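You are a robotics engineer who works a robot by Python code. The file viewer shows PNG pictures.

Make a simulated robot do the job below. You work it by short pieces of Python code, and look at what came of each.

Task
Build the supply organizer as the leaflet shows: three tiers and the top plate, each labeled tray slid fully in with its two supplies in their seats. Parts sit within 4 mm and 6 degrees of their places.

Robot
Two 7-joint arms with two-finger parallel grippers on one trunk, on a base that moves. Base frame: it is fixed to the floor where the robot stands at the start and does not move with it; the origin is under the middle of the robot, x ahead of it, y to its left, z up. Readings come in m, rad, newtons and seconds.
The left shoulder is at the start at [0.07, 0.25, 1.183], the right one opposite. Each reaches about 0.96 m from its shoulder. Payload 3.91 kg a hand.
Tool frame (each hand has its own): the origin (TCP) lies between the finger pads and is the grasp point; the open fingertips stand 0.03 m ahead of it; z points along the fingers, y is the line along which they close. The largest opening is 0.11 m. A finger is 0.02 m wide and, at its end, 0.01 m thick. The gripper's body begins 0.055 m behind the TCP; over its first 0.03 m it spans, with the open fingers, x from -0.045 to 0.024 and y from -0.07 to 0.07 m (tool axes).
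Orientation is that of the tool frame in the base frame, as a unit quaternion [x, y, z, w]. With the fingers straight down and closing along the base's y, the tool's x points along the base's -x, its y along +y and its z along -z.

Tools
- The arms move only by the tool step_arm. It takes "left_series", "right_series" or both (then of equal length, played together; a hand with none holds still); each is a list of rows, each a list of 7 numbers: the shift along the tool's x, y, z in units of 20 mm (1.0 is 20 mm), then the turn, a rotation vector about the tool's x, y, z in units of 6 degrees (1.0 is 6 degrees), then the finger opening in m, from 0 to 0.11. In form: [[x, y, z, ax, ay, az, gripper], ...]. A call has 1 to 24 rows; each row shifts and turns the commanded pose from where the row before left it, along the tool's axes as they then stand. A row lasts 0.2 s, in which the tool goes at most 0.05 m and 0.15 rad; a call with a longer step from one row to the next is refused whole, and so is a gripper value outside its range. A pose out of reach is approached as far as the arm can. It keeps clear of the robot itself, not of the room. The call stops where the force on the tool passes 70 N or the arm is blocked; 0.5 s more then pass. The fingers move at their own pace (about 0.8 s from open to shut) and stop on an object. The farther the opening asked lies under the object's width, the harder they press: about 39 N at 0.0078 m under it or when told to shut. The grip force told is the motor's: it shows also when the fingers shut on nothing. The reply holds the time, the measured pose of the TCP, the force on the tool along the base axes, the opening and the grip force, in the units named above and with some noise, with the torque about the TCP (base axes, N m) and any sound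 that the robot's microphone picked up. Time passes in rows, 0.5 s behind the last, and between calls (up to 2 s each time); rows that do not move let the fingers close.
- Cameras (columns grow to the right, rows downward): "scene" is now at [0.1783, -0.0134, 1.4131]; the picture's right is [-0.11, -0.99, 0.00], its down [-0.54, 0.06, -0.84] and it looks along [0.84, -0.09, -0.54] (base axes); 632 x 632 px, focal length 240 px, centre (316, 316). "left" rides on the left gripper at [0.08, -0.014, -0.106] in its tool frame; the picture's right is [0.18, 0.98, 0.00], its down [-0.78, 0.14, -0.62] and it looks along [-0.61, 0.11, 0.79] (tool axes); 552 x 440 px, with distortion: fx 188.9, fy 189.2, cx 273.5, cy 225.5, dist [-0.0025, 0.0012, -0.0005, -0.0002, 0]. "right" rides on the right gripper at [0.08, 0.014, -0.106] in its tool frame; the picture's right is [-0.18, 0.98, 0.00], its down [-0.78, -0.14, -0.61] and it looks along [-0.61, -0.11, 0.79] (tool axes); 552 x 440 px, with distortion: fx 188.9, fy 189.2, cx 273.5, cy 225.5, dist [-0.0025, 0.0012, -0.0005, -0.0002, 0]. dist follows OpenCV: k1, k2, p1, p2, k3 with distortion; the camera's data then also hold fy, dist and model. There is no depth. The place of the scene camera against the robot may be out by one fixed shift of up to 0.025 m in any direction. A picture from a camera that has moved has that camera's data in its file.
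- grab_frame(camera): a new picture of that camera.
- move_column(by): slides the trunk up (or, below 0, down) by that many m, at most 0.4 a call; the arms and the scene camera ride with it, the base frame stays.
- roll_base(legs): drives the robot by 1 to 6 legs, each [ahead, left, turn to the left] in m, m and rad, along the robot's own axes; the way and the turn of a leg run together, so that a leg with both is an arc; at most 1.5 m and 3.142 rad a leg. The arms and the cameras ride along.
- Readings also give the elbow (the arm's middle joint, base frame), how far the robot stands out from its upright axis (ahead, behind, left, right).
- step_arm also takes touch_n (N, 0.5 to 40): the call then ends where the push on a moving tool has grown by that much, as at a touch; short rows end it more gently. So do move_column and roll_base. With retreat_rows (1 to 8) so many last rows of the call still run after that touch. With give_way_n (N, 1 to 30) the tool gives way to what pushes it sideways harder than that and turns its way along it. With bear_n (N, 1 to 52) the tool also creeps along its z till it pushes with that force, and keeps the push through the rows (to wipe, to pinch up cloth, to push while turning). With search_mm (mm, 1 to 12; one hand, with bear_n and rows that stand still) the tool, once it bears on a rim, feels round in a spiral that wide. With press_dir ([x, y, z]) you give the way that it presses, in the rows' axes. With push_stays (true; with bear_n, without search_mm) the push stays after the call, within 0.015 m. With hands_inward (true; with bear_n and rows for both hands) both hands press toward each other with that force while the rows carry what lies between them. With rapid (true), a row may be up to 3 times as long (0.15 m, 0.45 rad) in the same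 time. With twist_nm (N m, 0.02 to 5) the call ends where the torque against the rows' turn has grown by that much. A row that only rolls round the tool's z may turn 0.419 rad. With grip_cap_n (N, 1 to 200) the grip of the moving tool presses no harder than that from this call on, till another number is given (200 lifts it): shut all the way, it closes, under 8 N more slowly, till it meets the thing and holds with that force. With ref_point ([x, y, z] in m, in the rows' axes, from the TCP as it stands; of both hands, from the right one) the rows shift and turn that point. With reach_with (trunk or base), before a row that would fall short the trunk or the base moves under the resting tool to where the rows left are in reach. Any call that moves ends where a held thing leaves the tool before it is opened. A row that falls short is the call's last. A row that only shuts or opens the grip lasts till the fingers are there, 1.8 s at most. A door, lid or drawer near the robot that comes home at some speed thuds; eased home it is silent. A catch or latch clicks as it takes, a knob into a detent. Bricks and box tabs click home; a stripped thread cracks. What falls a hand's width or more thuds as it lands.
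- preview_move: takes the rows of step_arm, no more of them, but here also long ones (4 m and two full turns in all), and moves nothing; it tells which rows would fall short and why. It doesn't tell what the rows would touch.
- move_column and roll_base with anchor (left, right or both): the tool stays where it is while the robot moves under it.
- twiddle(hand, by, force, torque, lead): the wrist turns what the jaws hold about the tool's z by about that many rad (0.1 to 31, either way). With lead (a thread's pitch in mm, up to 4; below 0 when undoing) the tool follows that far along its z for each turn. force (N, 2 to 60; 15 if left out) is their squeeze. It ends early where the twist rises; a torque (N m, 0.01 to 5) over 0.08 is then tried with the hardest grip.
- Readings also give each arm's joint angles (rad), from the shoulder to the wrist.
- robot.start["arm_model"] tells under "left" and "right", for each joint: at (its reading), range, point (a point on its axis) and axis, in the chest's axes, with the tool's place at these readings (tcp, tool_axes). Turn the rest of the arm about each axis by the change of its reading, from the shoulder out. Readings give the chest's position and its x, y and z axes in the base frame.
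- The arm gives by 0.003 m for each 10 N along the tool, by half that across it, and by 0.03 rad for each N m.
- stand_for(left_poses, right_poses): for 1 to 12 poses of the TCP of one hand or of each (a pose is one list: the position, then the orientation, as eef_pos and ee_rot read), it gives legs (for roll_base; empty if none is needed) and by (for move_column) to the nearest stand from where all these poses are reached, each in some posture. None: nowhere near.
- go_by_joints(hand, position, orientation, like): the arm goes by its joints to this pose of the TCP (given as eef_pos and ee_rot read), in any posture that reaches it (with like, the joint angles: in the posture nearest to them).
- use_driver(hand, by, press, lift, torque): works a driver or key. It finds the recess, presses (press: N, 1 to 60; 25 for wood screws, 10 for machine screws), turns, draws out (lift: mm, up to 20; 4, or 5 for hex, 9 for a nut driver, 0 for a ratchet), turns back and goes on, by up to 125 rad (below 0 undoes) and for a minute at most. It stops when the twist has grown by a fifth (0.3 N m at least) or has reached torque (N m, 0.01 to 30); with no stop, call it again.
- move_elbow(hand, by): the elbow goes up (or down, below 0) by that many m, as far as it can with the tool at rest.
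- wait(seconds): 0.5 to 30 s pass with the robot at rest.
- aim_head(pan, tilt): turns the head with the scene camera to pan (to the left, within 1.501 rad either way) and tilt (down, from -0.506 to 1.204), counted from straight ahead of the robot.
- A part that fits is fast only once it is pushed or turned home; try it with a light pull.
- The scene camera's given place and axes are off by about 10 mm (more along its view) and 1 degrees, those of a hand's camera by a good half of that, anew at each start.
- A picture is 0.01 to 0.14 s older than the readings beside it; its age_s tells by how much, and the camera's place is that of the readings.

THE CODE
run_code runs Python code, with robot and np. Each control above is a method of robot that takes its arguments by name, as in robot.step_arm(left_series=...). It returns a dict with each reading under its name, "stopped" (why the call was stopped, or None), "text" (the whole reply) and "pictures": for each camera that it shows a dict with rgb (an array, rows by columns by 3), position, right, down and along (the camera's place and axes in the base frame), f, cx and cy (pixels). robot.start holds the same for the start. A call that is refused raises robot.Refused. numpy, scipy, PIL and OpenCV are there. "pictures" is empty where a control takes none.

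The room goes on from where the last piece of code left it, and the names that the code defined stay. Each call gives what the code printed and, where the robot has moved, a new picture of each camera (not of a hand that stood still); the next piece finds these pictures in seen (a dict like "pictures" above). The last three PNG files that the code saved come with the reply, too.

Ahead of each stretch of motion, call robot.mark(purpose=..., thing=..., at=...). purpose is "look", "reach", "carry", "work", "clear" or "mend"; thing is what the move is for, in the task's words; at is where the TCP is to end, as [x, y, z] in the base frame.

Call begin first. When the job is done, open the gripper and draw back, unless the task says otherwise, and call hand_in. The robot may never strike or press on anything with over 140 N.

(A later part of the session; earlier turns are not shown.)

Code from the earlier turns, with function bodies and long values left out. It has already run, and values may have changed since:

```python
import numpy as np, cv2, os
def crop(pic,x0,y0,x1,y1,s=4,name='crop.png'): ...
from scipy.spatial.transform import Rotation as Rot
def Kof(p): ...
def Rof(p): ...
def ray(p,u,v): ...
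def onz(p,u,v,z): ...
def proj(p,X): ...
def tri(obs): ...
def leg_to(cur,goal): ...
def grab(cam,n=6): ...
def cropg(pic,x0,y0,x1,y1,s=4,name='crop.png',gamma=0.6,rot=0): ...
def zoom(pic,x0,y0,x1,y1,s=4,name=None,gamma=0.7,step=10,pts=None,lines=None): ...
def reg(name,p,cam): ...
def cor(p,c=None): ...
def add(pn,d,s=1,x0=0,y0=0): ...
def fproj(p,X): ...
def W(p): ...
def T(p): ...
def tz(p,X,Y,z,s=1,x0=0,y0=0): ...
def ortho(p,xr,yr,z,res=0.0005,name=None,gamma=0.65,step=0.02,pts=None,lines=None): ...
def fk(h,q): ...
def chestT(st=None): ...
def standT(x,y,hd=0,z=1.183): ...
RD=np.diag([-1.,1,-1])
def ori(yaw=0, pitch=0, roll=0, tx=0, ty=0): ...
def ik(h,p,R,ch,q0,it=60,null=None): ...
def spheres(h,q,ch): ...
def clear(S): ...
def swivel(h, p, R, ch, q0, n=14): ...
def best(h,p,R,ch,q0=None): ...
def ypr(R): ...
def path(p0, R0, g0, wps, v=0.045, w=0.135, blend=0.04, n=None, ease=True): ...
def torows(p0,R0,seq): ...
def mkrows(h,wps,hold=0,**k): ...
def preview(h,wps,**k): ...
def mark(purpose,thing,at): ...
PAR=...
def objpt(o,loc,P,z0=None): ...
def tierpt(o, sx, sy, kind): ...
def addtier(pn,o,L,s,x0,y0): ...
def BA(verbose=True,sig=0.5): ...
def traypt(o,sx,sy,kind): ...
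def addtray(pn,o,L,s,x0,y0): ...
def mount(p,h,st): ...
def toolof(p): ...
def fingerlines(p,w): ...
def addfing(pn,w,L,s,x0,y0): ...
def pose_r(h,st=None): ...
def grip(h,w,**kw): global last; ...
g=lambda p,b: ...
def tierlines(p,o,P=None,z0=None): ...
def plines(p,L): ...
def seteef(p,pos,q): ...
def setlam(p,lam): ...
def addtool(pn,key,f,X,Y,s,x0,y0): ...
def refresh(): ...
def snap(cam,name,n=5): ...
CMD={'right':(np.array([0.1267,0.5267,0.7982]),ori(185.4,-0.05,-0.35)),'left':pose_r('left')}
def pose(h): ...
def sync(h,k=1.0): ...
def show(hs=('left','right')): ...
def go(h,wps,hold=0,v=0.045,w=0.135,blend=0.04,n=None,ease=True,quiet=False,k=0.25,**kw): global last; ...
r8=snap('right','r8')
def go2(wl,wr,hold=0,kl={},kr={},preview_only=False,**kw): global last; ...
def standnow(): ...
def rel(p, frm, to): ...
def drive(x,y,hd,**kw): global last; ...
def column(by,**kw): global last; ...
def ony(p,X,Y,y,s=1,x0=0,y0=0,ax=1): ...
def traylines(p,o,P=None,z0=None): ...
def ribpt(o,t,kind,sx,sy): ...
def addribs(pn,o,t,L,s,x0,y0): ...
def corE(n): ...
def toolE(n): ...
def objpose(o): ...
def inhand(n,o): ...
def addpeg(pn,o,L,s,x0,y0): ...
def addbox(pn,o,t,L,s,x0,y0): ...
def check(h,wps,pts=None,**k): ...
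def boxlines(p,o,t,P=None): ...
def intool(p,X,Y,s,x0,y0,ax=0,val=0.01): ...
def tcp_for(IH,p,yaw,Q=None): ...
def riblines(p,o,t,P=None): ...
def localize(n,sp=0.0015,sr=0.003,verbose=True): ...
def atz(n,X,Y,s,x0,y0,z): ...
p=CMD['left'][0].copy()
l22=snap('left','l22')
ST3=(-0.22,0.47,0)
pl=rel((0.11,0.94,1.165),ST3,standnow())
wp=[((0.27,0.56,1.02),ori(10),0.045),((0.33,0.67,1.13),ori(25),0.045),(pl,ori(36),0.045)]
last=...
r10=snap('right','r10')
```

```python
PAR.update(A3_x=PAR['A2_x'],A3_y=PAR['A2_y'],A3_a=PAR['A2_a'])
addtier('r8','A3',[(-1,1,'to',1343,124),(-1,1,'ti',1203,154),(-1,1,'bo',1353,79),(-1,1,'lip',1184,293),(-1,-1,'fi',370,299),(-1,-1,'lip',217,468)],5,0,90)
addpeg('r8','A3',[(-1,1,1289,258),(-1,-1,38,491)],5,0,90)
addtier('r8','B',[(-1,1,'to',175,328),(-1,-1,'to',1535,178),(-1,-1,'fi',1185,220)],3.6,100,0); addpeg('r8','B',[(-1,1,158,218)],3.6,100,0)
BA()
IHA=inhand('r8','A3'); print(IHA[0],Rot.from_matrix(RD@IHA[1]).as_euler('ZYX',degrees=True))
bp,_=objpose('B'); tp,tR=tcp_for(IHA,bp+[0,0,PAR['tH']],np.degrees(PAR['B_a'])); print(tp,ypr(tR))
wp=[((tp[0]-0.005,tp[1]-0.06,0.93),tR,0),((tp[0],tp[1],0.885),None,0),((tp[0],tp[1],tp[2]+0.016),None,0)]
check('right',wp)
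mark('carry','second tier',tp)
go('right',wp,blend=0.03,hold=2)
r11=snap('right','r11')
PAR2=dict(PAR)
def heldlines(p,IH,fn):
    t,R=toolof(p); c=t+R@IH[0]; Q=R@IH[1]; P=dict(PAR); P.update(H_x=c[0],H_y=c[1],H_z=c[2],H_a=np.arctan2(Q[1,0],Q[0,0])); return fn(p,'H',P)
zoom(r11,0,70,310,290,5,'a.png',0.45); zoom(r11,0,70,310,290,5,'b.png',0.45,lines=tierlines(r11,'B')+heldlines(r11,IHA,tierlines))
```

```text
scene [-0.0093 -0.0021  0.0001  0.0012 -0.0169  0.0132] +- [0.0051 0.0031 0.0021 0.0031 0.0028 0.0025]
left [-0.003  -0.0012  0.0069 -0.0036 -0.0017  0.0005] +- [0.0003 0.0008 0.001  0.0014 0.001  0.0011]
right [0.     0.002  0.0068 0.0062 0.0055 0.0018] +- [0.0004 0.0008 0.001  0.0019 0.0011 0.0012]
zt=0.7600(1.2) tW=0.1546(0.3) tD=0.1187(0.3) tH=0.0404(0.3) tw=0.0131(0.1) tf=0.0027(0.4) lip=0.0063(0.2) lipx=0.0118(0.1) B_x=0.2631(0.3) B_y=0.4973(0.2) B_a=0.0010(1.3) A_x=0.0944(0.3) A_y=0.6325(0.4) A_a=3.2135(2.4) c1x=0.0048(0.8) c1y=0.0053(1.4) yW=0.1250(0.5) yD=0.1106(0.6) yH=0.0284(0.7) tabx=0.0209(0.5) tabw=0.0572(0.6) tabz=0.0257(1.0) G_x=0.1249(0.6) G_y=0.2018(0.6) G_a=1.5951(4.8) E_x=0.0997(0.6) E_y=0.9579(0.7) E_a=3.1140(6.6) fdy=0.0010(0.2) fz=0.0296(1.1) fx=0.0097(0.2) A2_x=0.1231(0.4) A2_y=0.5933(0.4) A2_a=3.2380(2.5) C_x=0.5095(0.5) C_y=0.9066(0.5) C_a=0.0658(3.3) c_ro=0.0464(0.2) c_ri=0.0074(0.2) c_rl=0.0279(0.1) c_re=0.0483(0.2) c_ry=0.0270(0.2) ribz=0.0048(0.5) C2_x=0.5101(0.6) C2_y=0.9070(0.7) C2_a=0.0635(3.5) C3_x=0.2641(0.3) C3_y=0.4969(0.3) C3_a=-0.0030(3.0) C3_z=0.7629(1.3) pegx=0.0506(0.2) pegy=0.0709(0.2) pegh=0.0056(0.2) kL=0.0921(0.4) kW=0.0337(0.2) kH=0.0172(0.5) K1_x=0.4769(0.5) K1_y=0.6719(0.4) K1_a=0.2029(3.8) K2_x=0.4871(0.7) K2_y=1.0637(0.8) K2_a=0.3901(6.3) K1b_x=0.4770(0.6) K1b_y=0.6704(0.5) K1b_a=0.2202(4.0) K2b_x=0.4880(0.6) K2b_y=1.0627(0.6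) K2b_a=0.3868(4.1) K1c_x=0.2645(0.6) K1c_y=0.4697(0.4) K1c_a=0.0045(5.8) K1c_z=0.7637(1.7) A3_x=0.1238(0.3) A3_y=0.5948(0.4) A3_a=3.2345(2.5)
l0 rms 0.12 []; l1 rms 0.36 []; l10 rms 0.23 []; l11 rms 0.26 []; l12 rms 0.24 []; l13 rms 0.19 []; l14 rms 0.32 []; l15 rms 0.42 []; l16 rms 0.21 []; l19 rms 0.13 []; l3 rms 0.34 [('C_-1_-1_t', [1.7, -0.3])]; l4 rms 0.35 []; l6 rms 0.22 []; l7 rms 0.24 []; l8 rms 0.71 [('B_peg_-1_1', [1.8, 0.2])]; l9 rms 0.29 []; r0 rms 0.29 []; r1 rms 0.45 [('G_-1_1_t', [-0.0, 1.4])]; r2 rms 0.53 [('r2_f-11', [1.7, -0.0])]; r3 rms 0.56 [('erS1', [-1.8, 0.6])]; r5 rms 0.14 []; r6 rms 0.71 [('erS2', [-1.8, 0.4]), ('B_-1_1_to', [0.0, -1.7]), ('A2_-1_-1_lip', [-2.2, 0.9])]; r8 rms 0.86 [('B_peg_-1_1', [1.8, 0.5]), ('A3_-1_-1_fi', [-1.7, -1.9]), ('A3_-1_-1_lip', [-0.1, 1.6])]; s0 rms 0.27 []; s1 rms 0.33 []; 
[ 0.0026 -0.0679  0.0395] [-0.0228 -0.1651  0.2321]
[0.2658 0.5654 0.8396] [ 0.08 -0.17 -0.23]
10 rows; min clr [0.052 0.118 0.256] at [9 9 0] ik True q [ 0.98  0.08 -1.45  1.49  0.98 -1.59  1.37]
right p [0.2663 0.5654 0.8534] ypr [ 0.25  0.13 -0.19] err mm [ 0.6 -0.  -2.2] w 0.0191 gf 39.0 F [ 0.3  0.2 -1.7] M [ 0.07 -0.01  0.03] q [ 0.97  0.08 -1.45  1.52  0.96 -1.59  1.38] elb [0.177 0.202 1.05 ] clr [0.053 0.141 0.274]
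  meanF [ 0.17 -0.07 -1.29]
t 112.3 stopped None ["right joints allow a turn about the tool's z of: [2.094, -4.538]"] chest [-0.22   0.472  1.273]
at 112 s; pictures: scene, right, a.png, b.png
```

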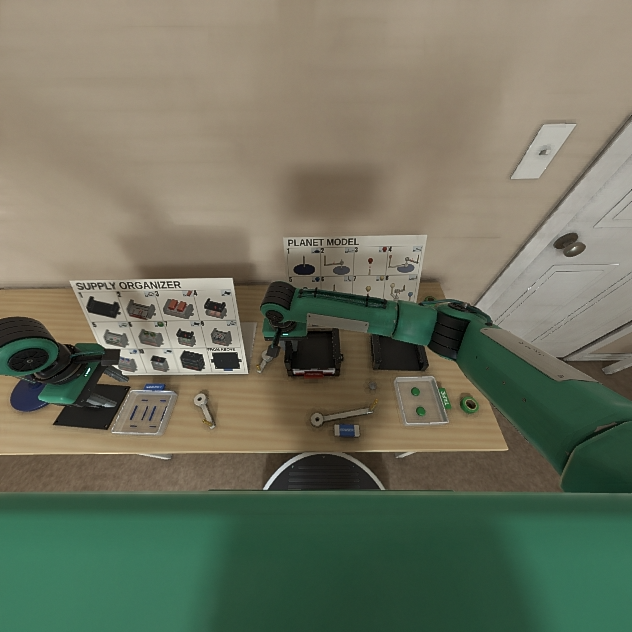

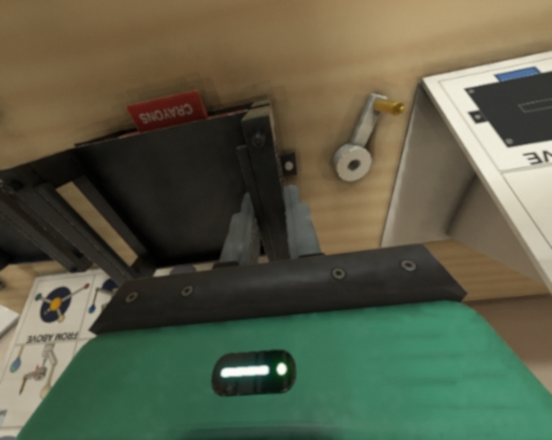

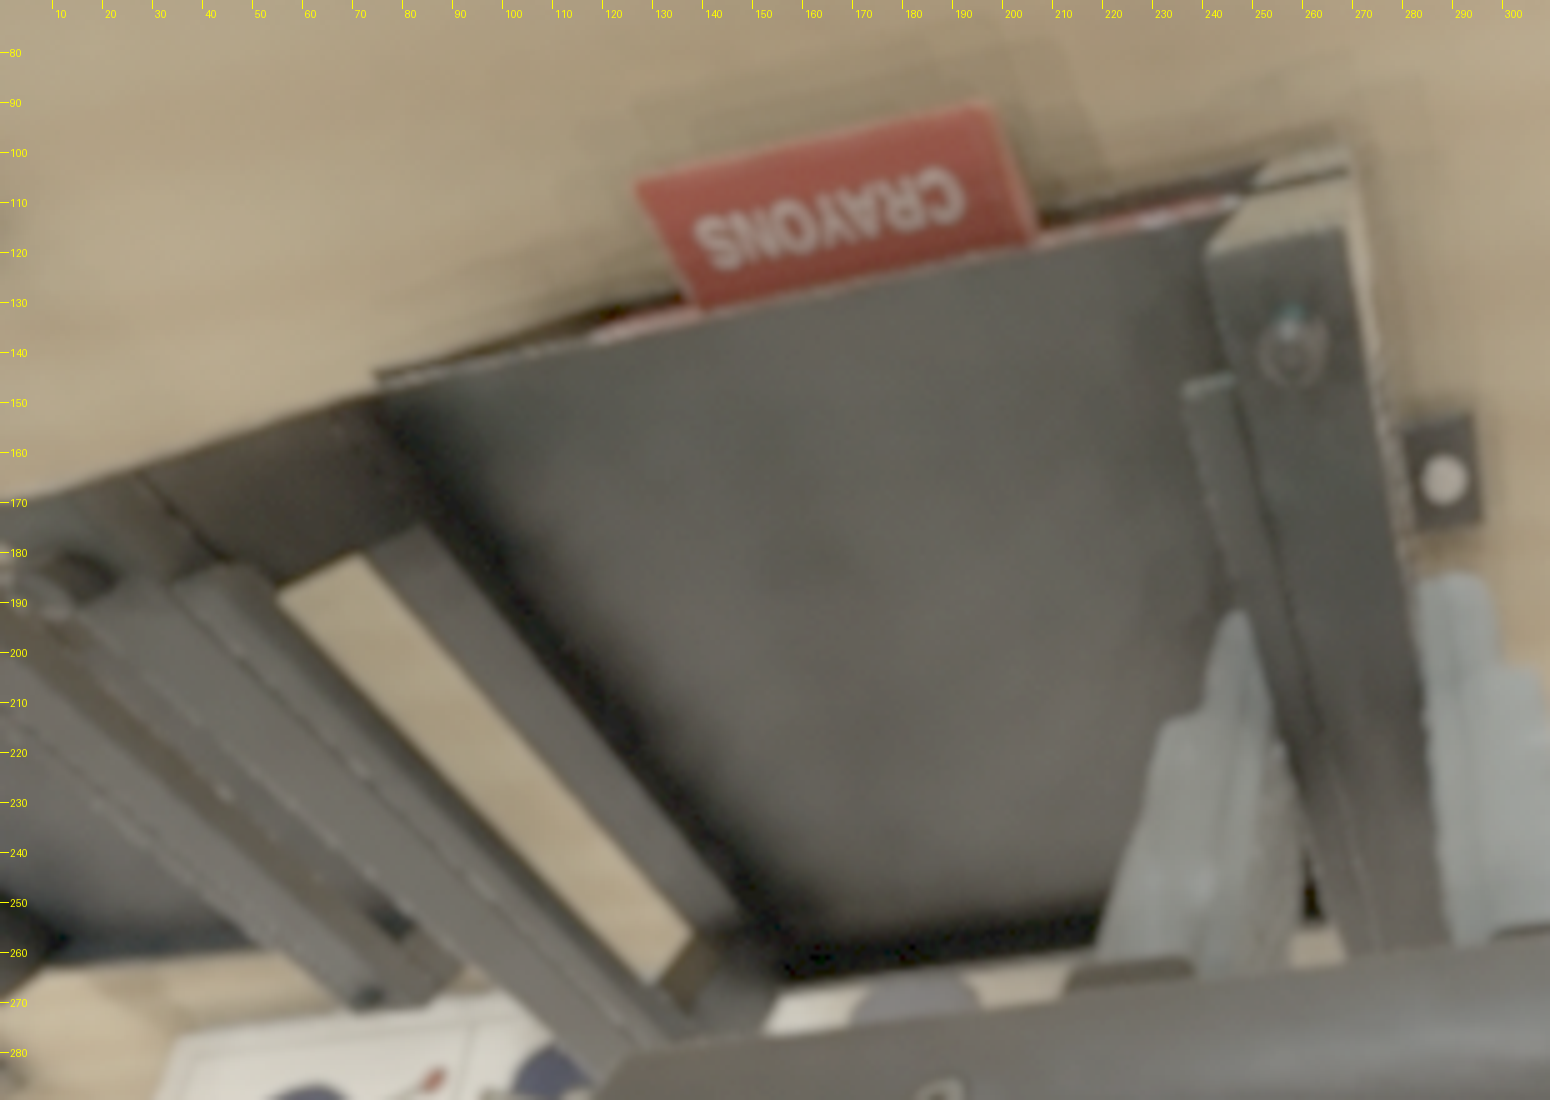

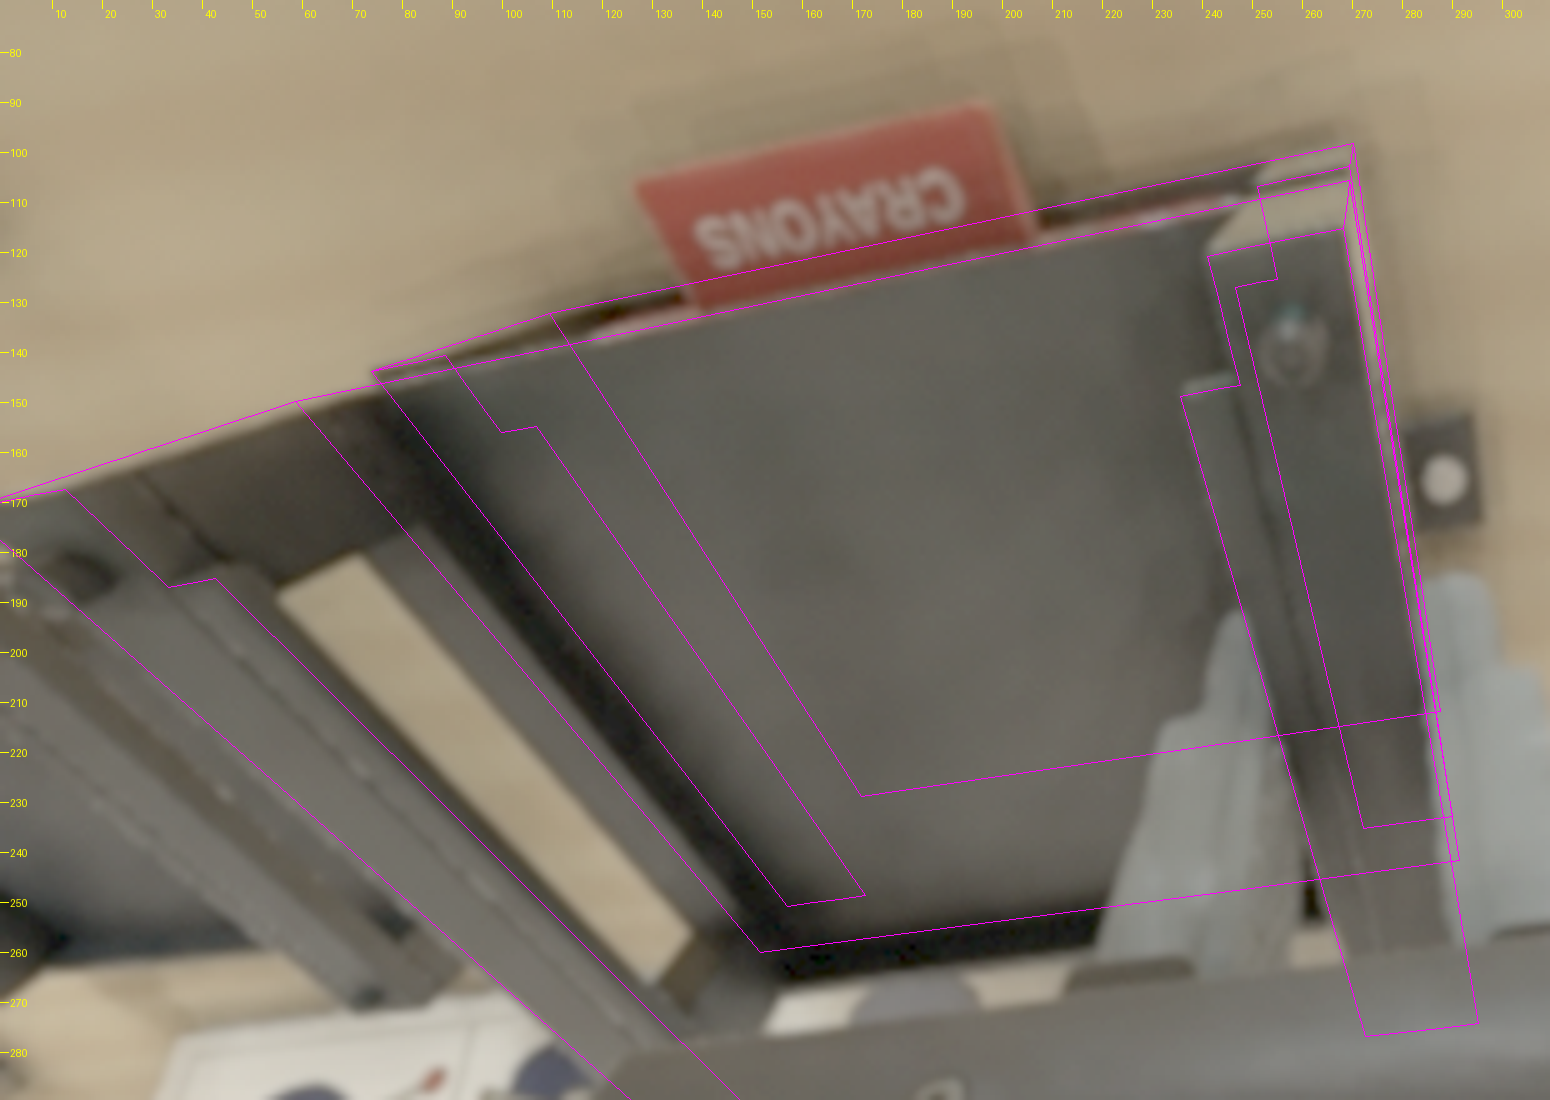

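```python
c=CMD['right'][0]
go('right',[((0.2655,0.5654,0.848),ori(0.05,-0.15,-0.2),0),((0.2655,0.5654,0.8365),None,0)],v=0.002,blend=0.001,ease=False,touch_n=5)
r12=snap('right','r12')
zoom(r12,0,70,310,290,5,'a.png',0.45)
```

```text
right p [0.2655 0.5655 0.8393] ypr [-0.07 -0.29 -0.19] err mm [0.  0.1 2.8] w 0.0191 gf 39.0 F [-0.3  0.1  0.5] M [-0.11  0.05  0.  ] q [ 0.95  0.08 -1.46  1.49  0.95 -1.57  1.37] elb [0.172 0.203 1.041] clr [0.051 0.134 0.274]
t 114.9 stopped stopped in row 10 (right hand): the force on the tool changed by as much as was asked; the commanded pose now lies on the row's line, as far along as the tool got ["right joints allow a turn about the tool's z of: [2.094, -4.538]", "stopped in row 10 (right hand): the force on the tool changed by as much as was asked; the commanded pose now lies on the row's line, as far along as the tool got"] chest [-0.22   0.472  1.273]
at 115 s; pictures: scene, right, a.png
```

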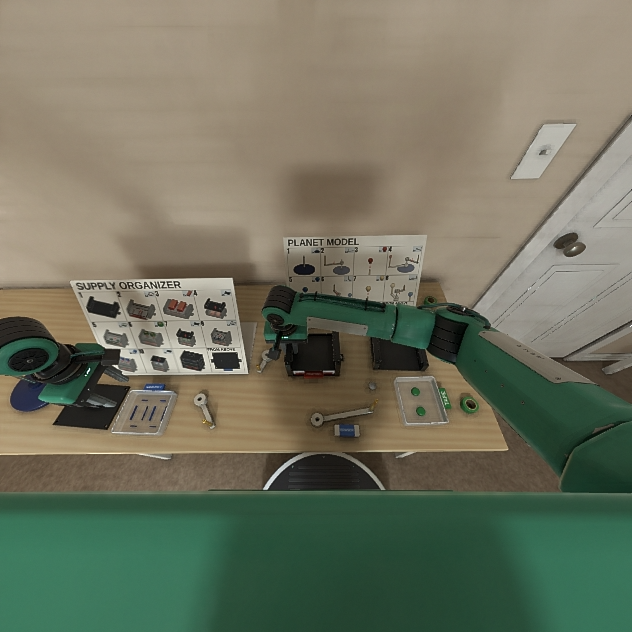

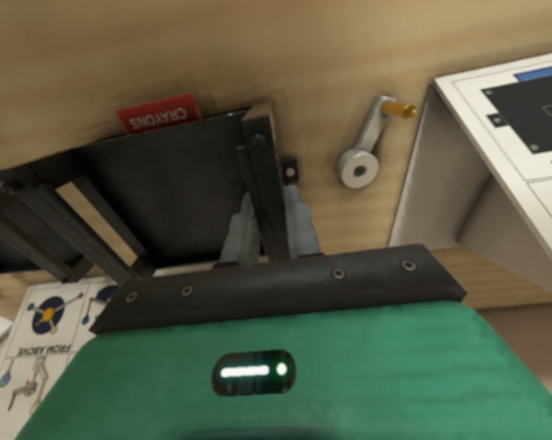

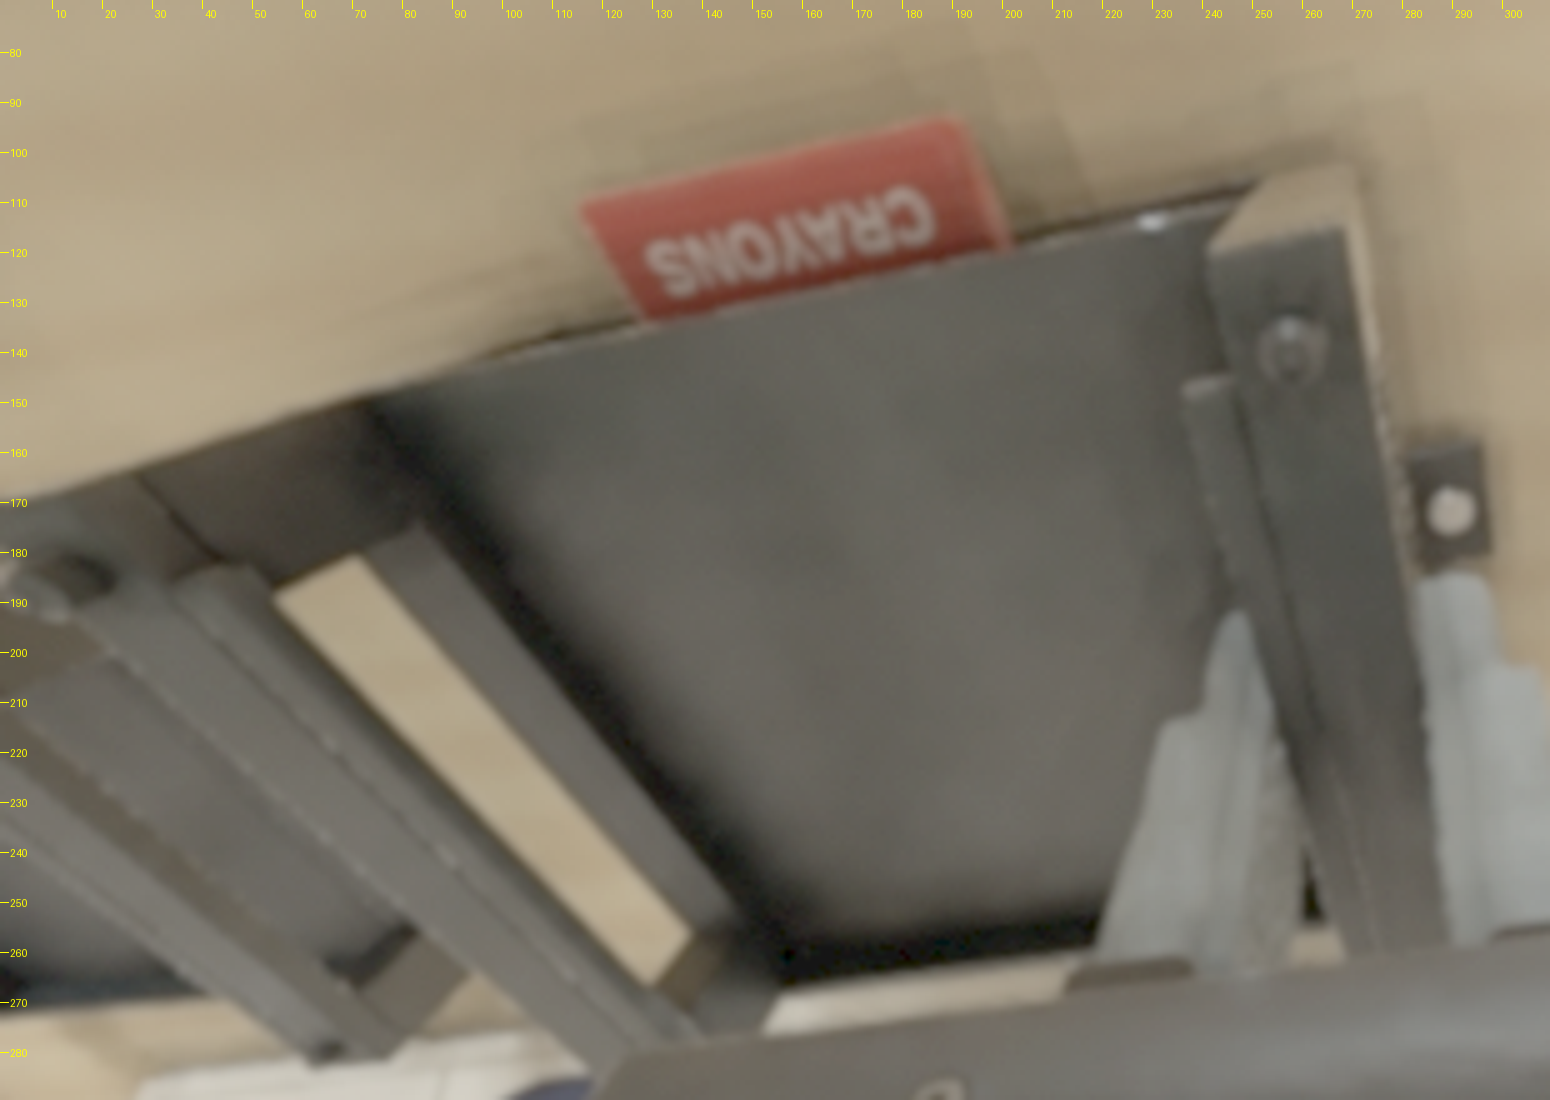

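```python
c=CMD['right'][0].copy()
mark('work','second tier, press home',c)
go('right',[(c-[0,0,0.006],None,0)],v=0.002,ease=False,touch_n=14)
r13=snap('right','r13')
zoom(r13,0,70,310,290,5,'a.png',0.45)
```

```text
right p [0.2664 0.5658 0.8387] ypr [-0.07 -0.35 -0.1 ] err mm [0.9 0.3 5.4] w 0.0191 gf 39.1 F [-0.7  0.5  0.2] M [ 0.06 -0.09  0.01] q [ 0.95  0.08 -1.45  1.49  0.95 -1.57  1.36] elb [0.172 0.205 1.042] clr [0.051 0.133 0.273]
t 116.6 stopped stopped in row 4 (right hand): the force on the tool changed by as much as was asked; the commanded pose now lies on the row's line, as far along as the tool got ["right joints allow a turn about the tool's z of: [2.094, -4.538]", "stopped in row 4 (right hand): the force on the tool changed by as much as was asked; the commanded pose now lies on the row's line, as far along as the tool got"] chest [-0.221  0.472  1.273]
at 117 s; pictures: scene, a.png
```

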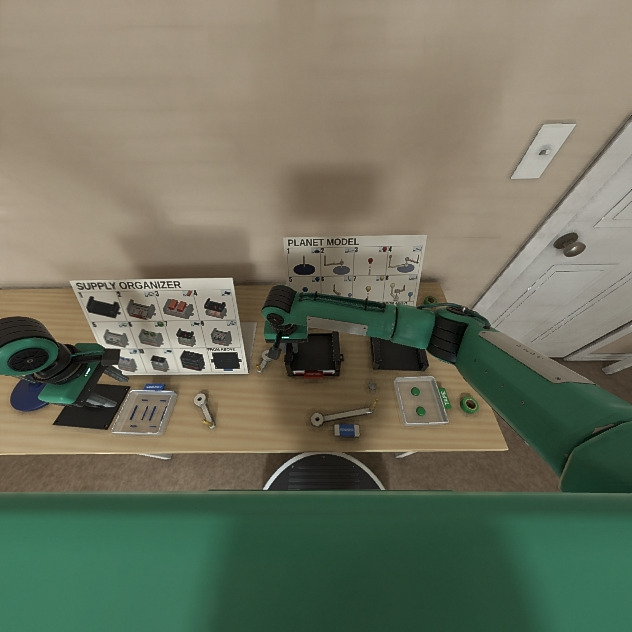

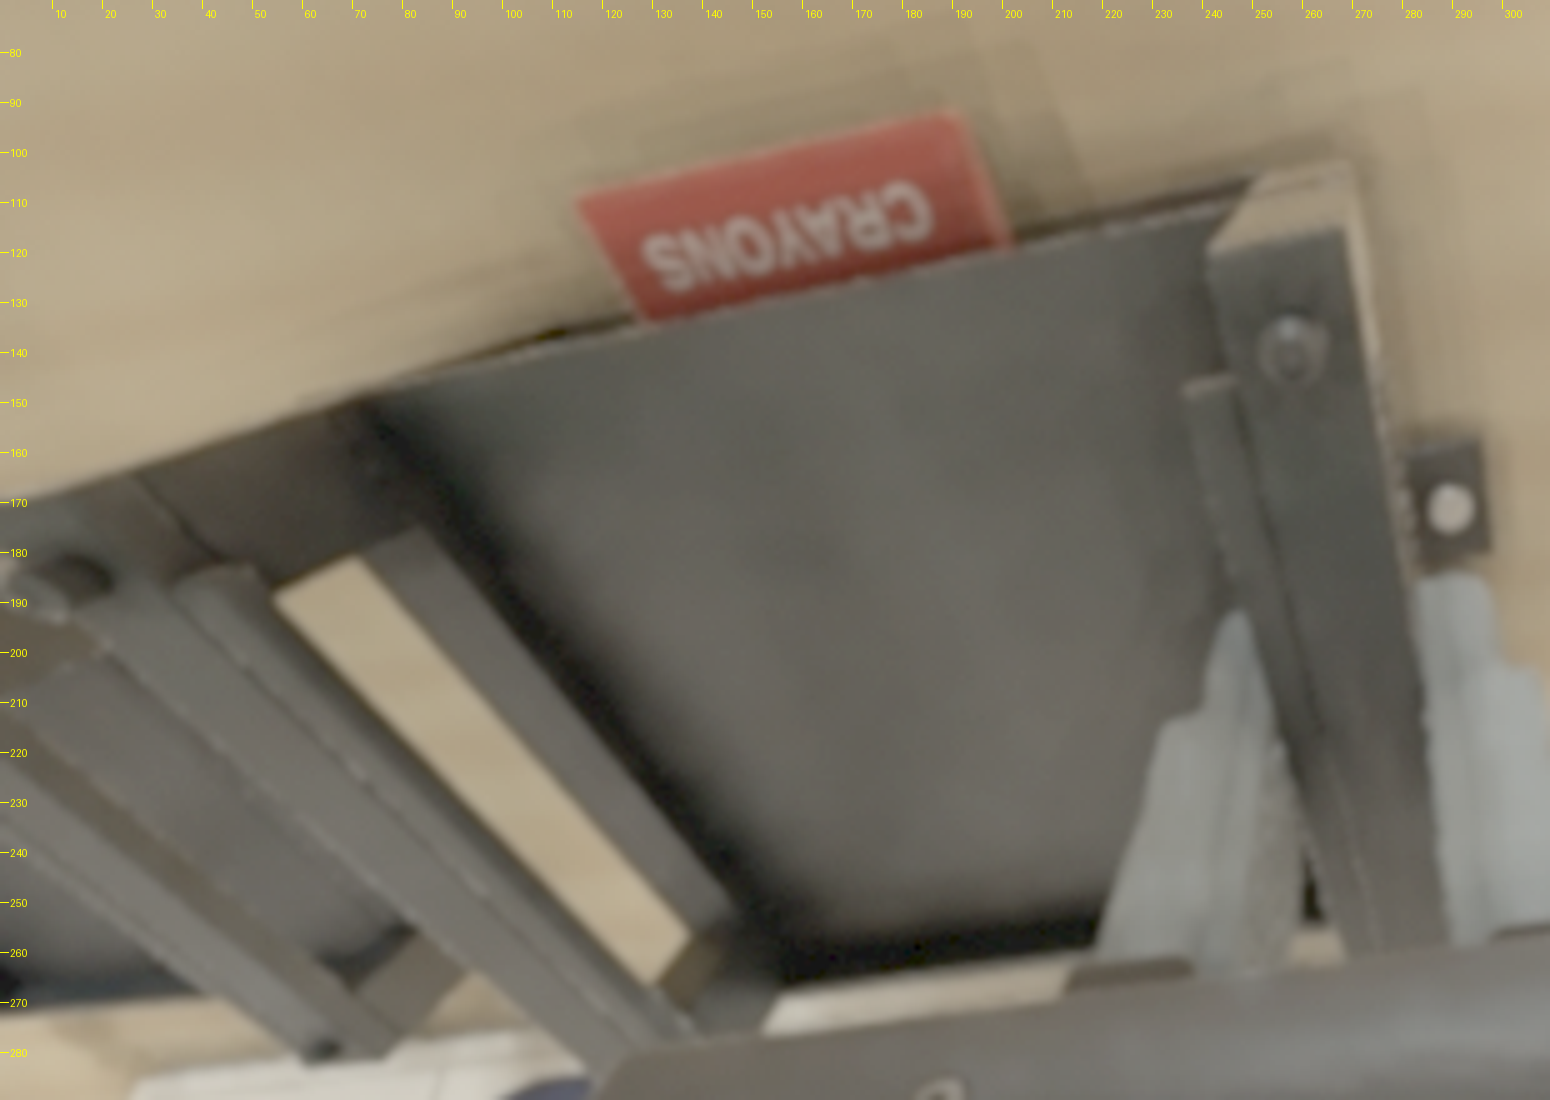

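```python
mark('clear','second tier',(0.266,0.565,0.90))
grip('right',0.04)
c=CMD['right'][0].copy()
gp=objpt('G',(-PAR['yD']/2-PAR['tabx']/2+0.0012,0,0),PAR); ya=np.degrees(PAR['G_a'])-90; print(gp,ya)
go('right',[((c[0],c[1],0.90),None,0.04)],quiet=True)
r14=snap('right','r14')
mark('reach','TAPE tray',(gp[0],gp[1],0.805))
wp=[((0.24,0.50,0.935),None,0.044),((0.14,0.20,0.93),ori(ya),0.044),((gp[0],gp[1],0.865),None,0.044)]
check('right',wp)
go('right',wp,hold=1)
r15=snap('right','r15')
zoom(r14,40,50,330,280,5,'a.png',0.5); zoom(r15,150,50,450,280,5,'b.png',0.8,lines=traylines(r15,'G'))
```

```text
right p [0.2665 0.5661 0.8383] ypr [-0.07 -0.29 -0.19] err mm [ 0.1  0.3 -0.4] w 0.0399 gf 0.1 F [ 0.6 -0.9 -0.9] M [-0.01 -0.01 -0.01] q [ 0.95  0.08 -1.45  1.49  0.96 -1.58  1.36] elb [0.172 0.205 1.042] clr [0.05  0.133 0.273]
  meanF [-0.55 -0.59 -0.14]
t 117.2 stopped None ["right joints allow a turn about the tool's z of: [2.094, -4.538]"] chest [-0.22   0.472  1.273]
[0.1265 0.1373 0.76  ] 1.3896998450552047
12 rows; min clr [0.083 0.151 0.275] at [0 0 0] ik True q [ 0.71  1.27 -1.34  2.25  0.99 -1.27  1.01]
right p [0.1265 0.1373 0.8647] ypr [1.42 0.25 0.03] err mm [-0.  -0.  -0.3] w 0.044 gf 0.1 F [-0.1  0.5 -0.4] M [ 0.02 -0.03  0.03] q [ 0.71  1.28 -1.35  2.27  0.98 -1.27  1.02] elb [-0.065 -0.159  1.174] clr [0.499 0.268 0.417]
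t 121.7 stopped None ["right joints allow a turn about the tool's z of: [1.92, -4.014]"] chest [-0.222  0.471  1.274]
at 122 s; pictures: scene, right, a.png, b.png
```

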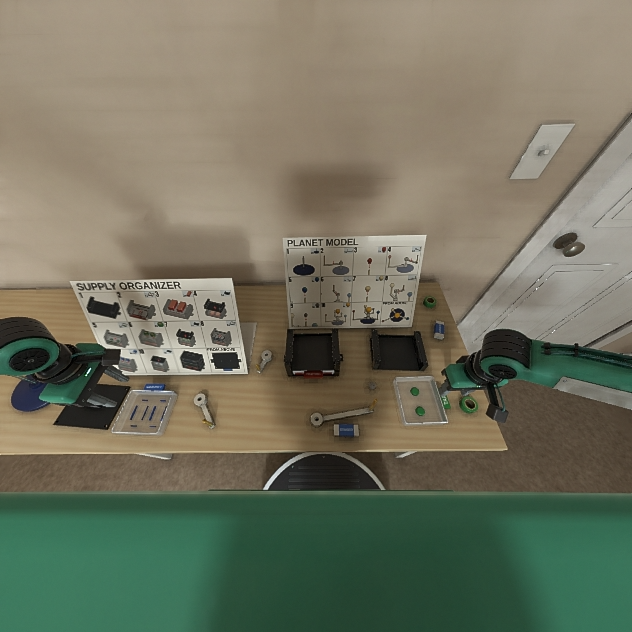

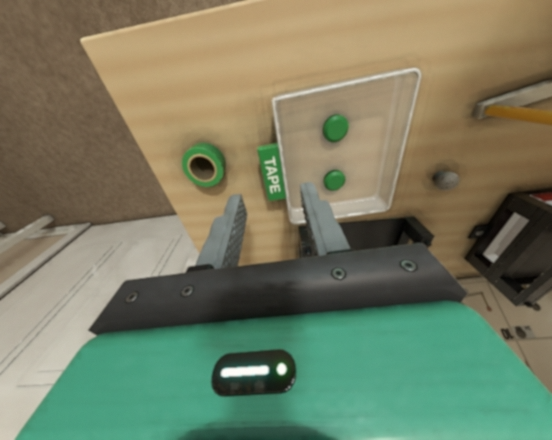

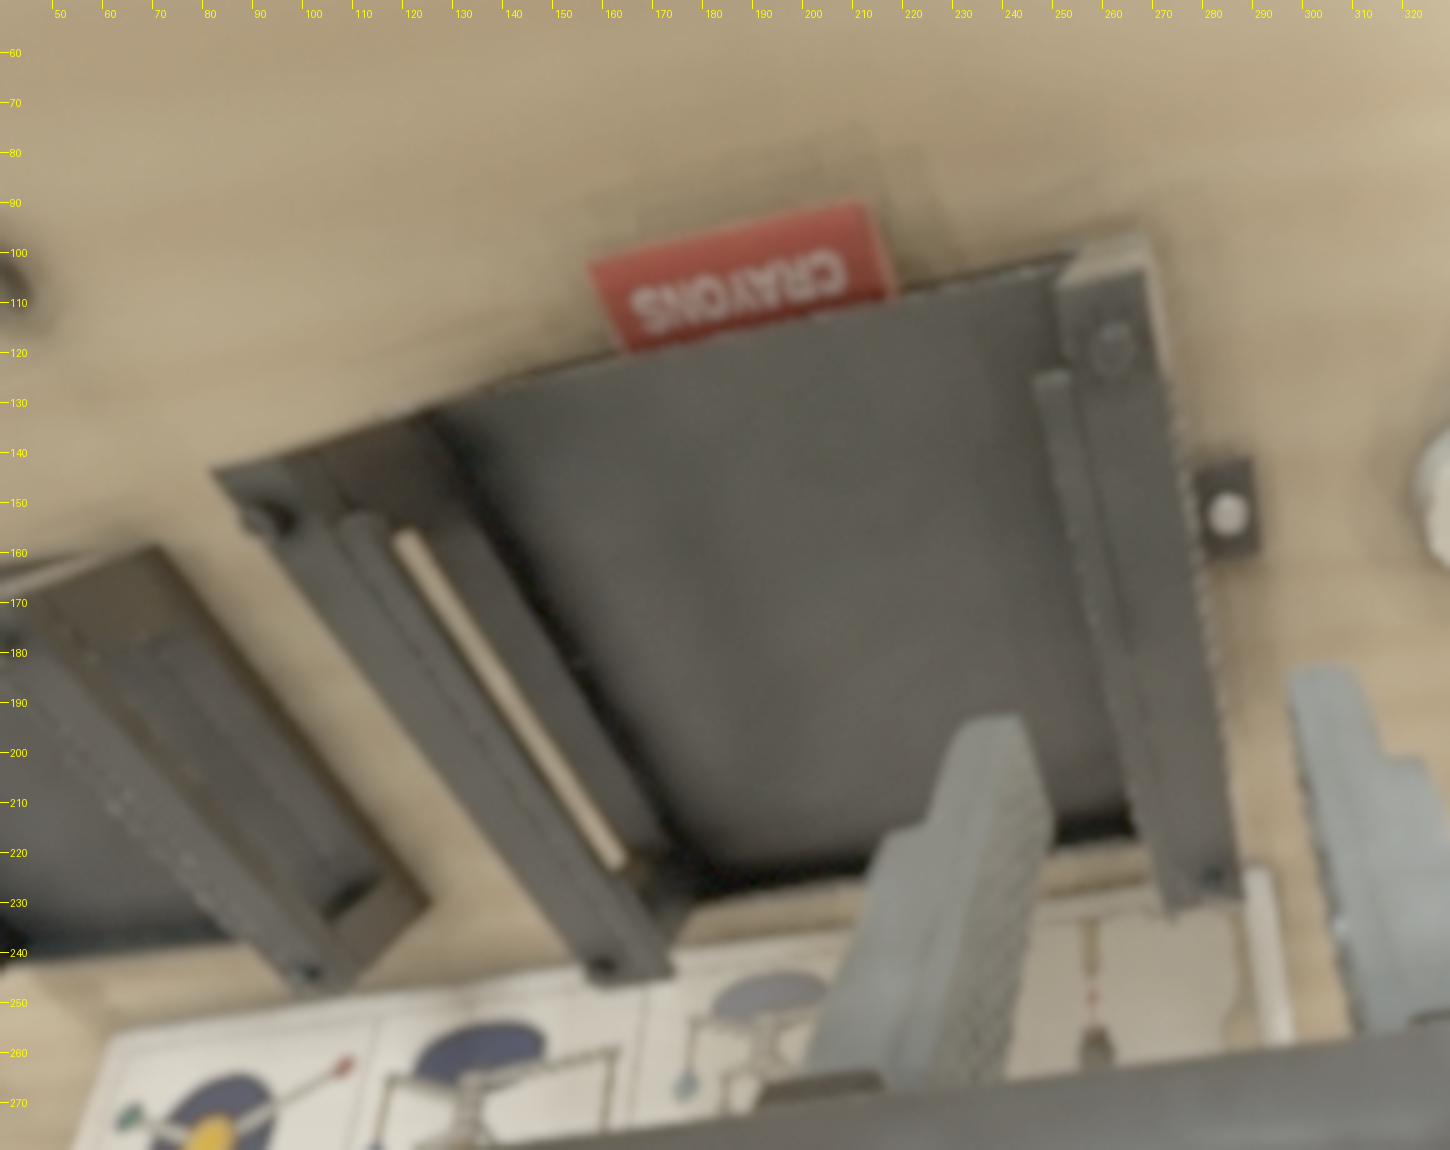

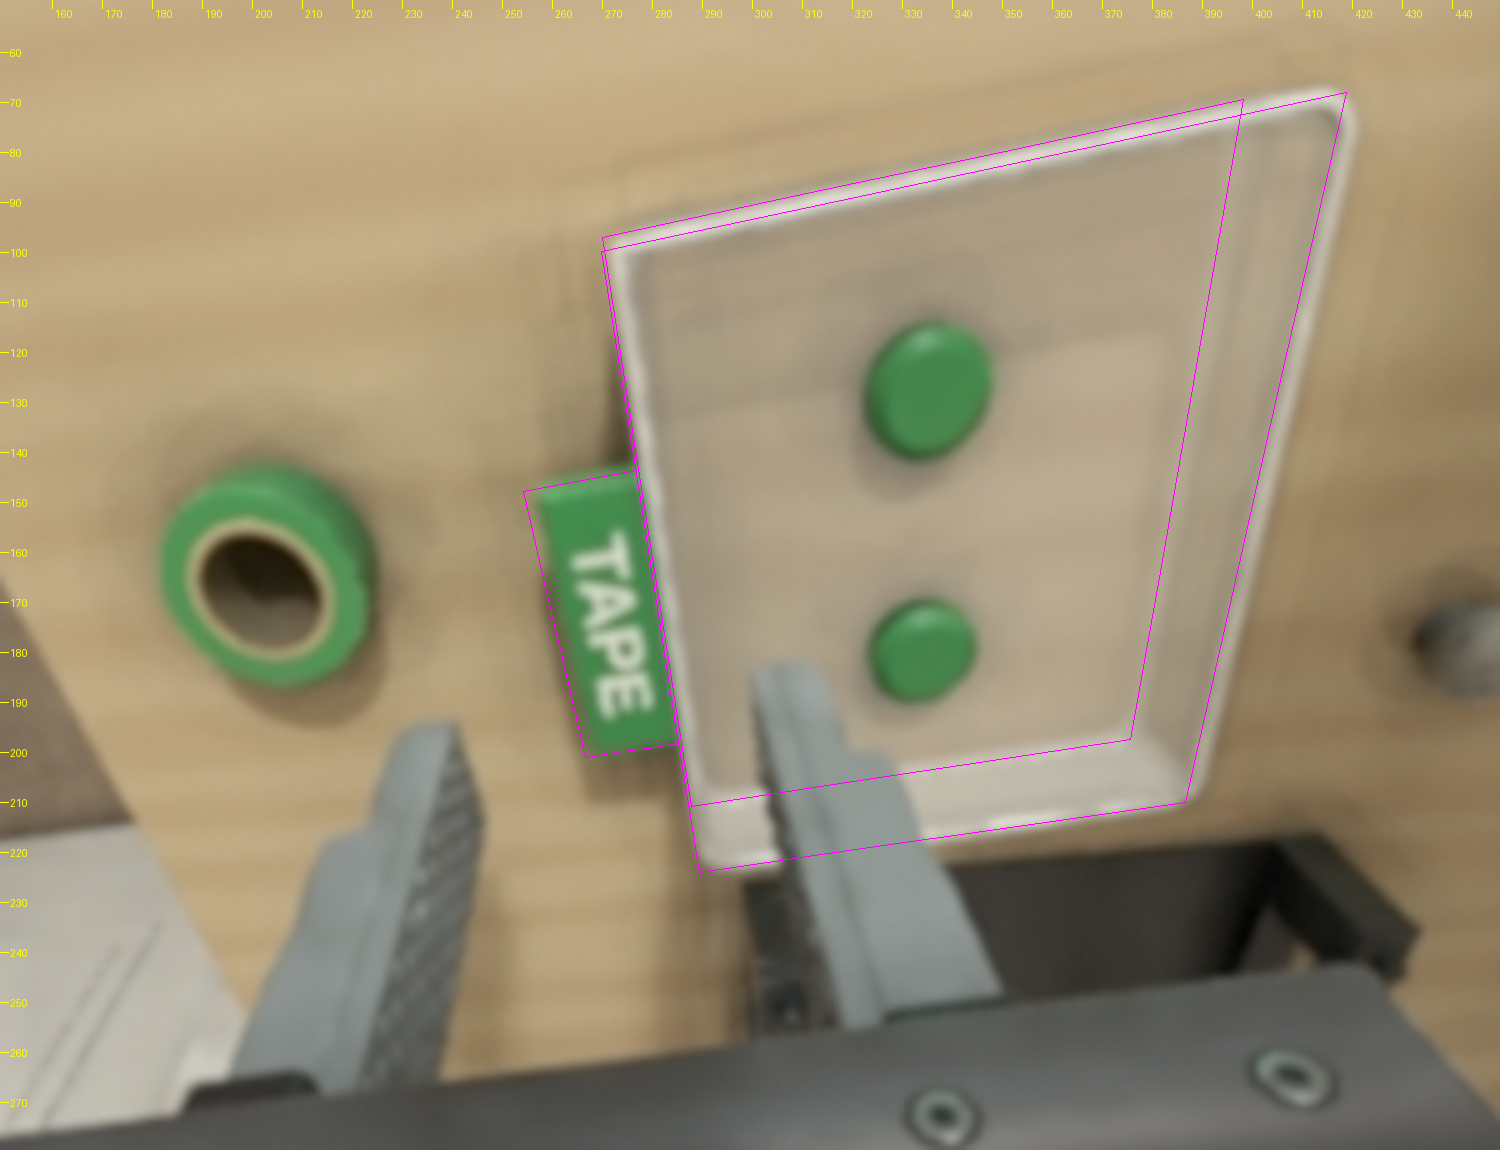

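```python
go('right',[((gp[0],gp[1]+0.001,0.805),None,0.04)],v=0.03,hold=1)
r16=snap('right','r16')
d=fproj(cor(r16),W([objpt('G',(0,sy*0.027,0.006),PAR) for sy in (1,-1)])); pxs=[r16['rgb'][int(v),int(u)].astype(int) for u,v in d]; print(d,pxs)
if pxs[0][1]>1.3*pxs[0][0]:
    grip('right',0.0,grip_cap_n=200)
    r17=snap('right','r17')
    zoom(r17,220,60,500,280,5,'a.png',0.8)
```

```text
right p [0.1285 0.1365 0.8058] ypr [ 1.42  0.16 -0.03] err mm [ 2.1 -1.8  0.8] w 0.04 gf 0.0 F [ 0.7  0.  -0.1] M [ 0.01 -0.   -0.01] q [ 0.63  1.2  -1.39  2.15  0.88 -1.19  1.02] elb [-0.057 -0.15   1.145] clr [0.491 0.237 0.415]
t 122.7 stopped None ["right joints allow a turn about the tool's z of: [2.094, -4.189]"] chest [-0.222  0.471  1.274]
[[354.2615 143.9427]
 [349.179  207.3677]] [array([ 52, 116,  57]), array([ 52, 115,  58])]
right p [0.1282 0.1368 0.8063] ypr [ 1.42  0.16 -0.03] err mm [ 1.2 -1.1  1.1] w 0.0218 gf 39.0 F [0.7 0.1 0.4] M [ 0.    0.01 -0.01] q [ 0.63  1.2  -1.39  2.15  0.88 -1.19  1.02] elb [-0.057 -0.15   1.145] clr [0.49  0.237 0.415]
  meanF [-0.23 -0.2   0.03]
t 123.3 stopped None ["right joints allow a turn about the tool's z of: [2.094, -4.189]"] chest [-0.222  0.47   1.274]
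at 123 s; pictures: scene, right, a.png
```

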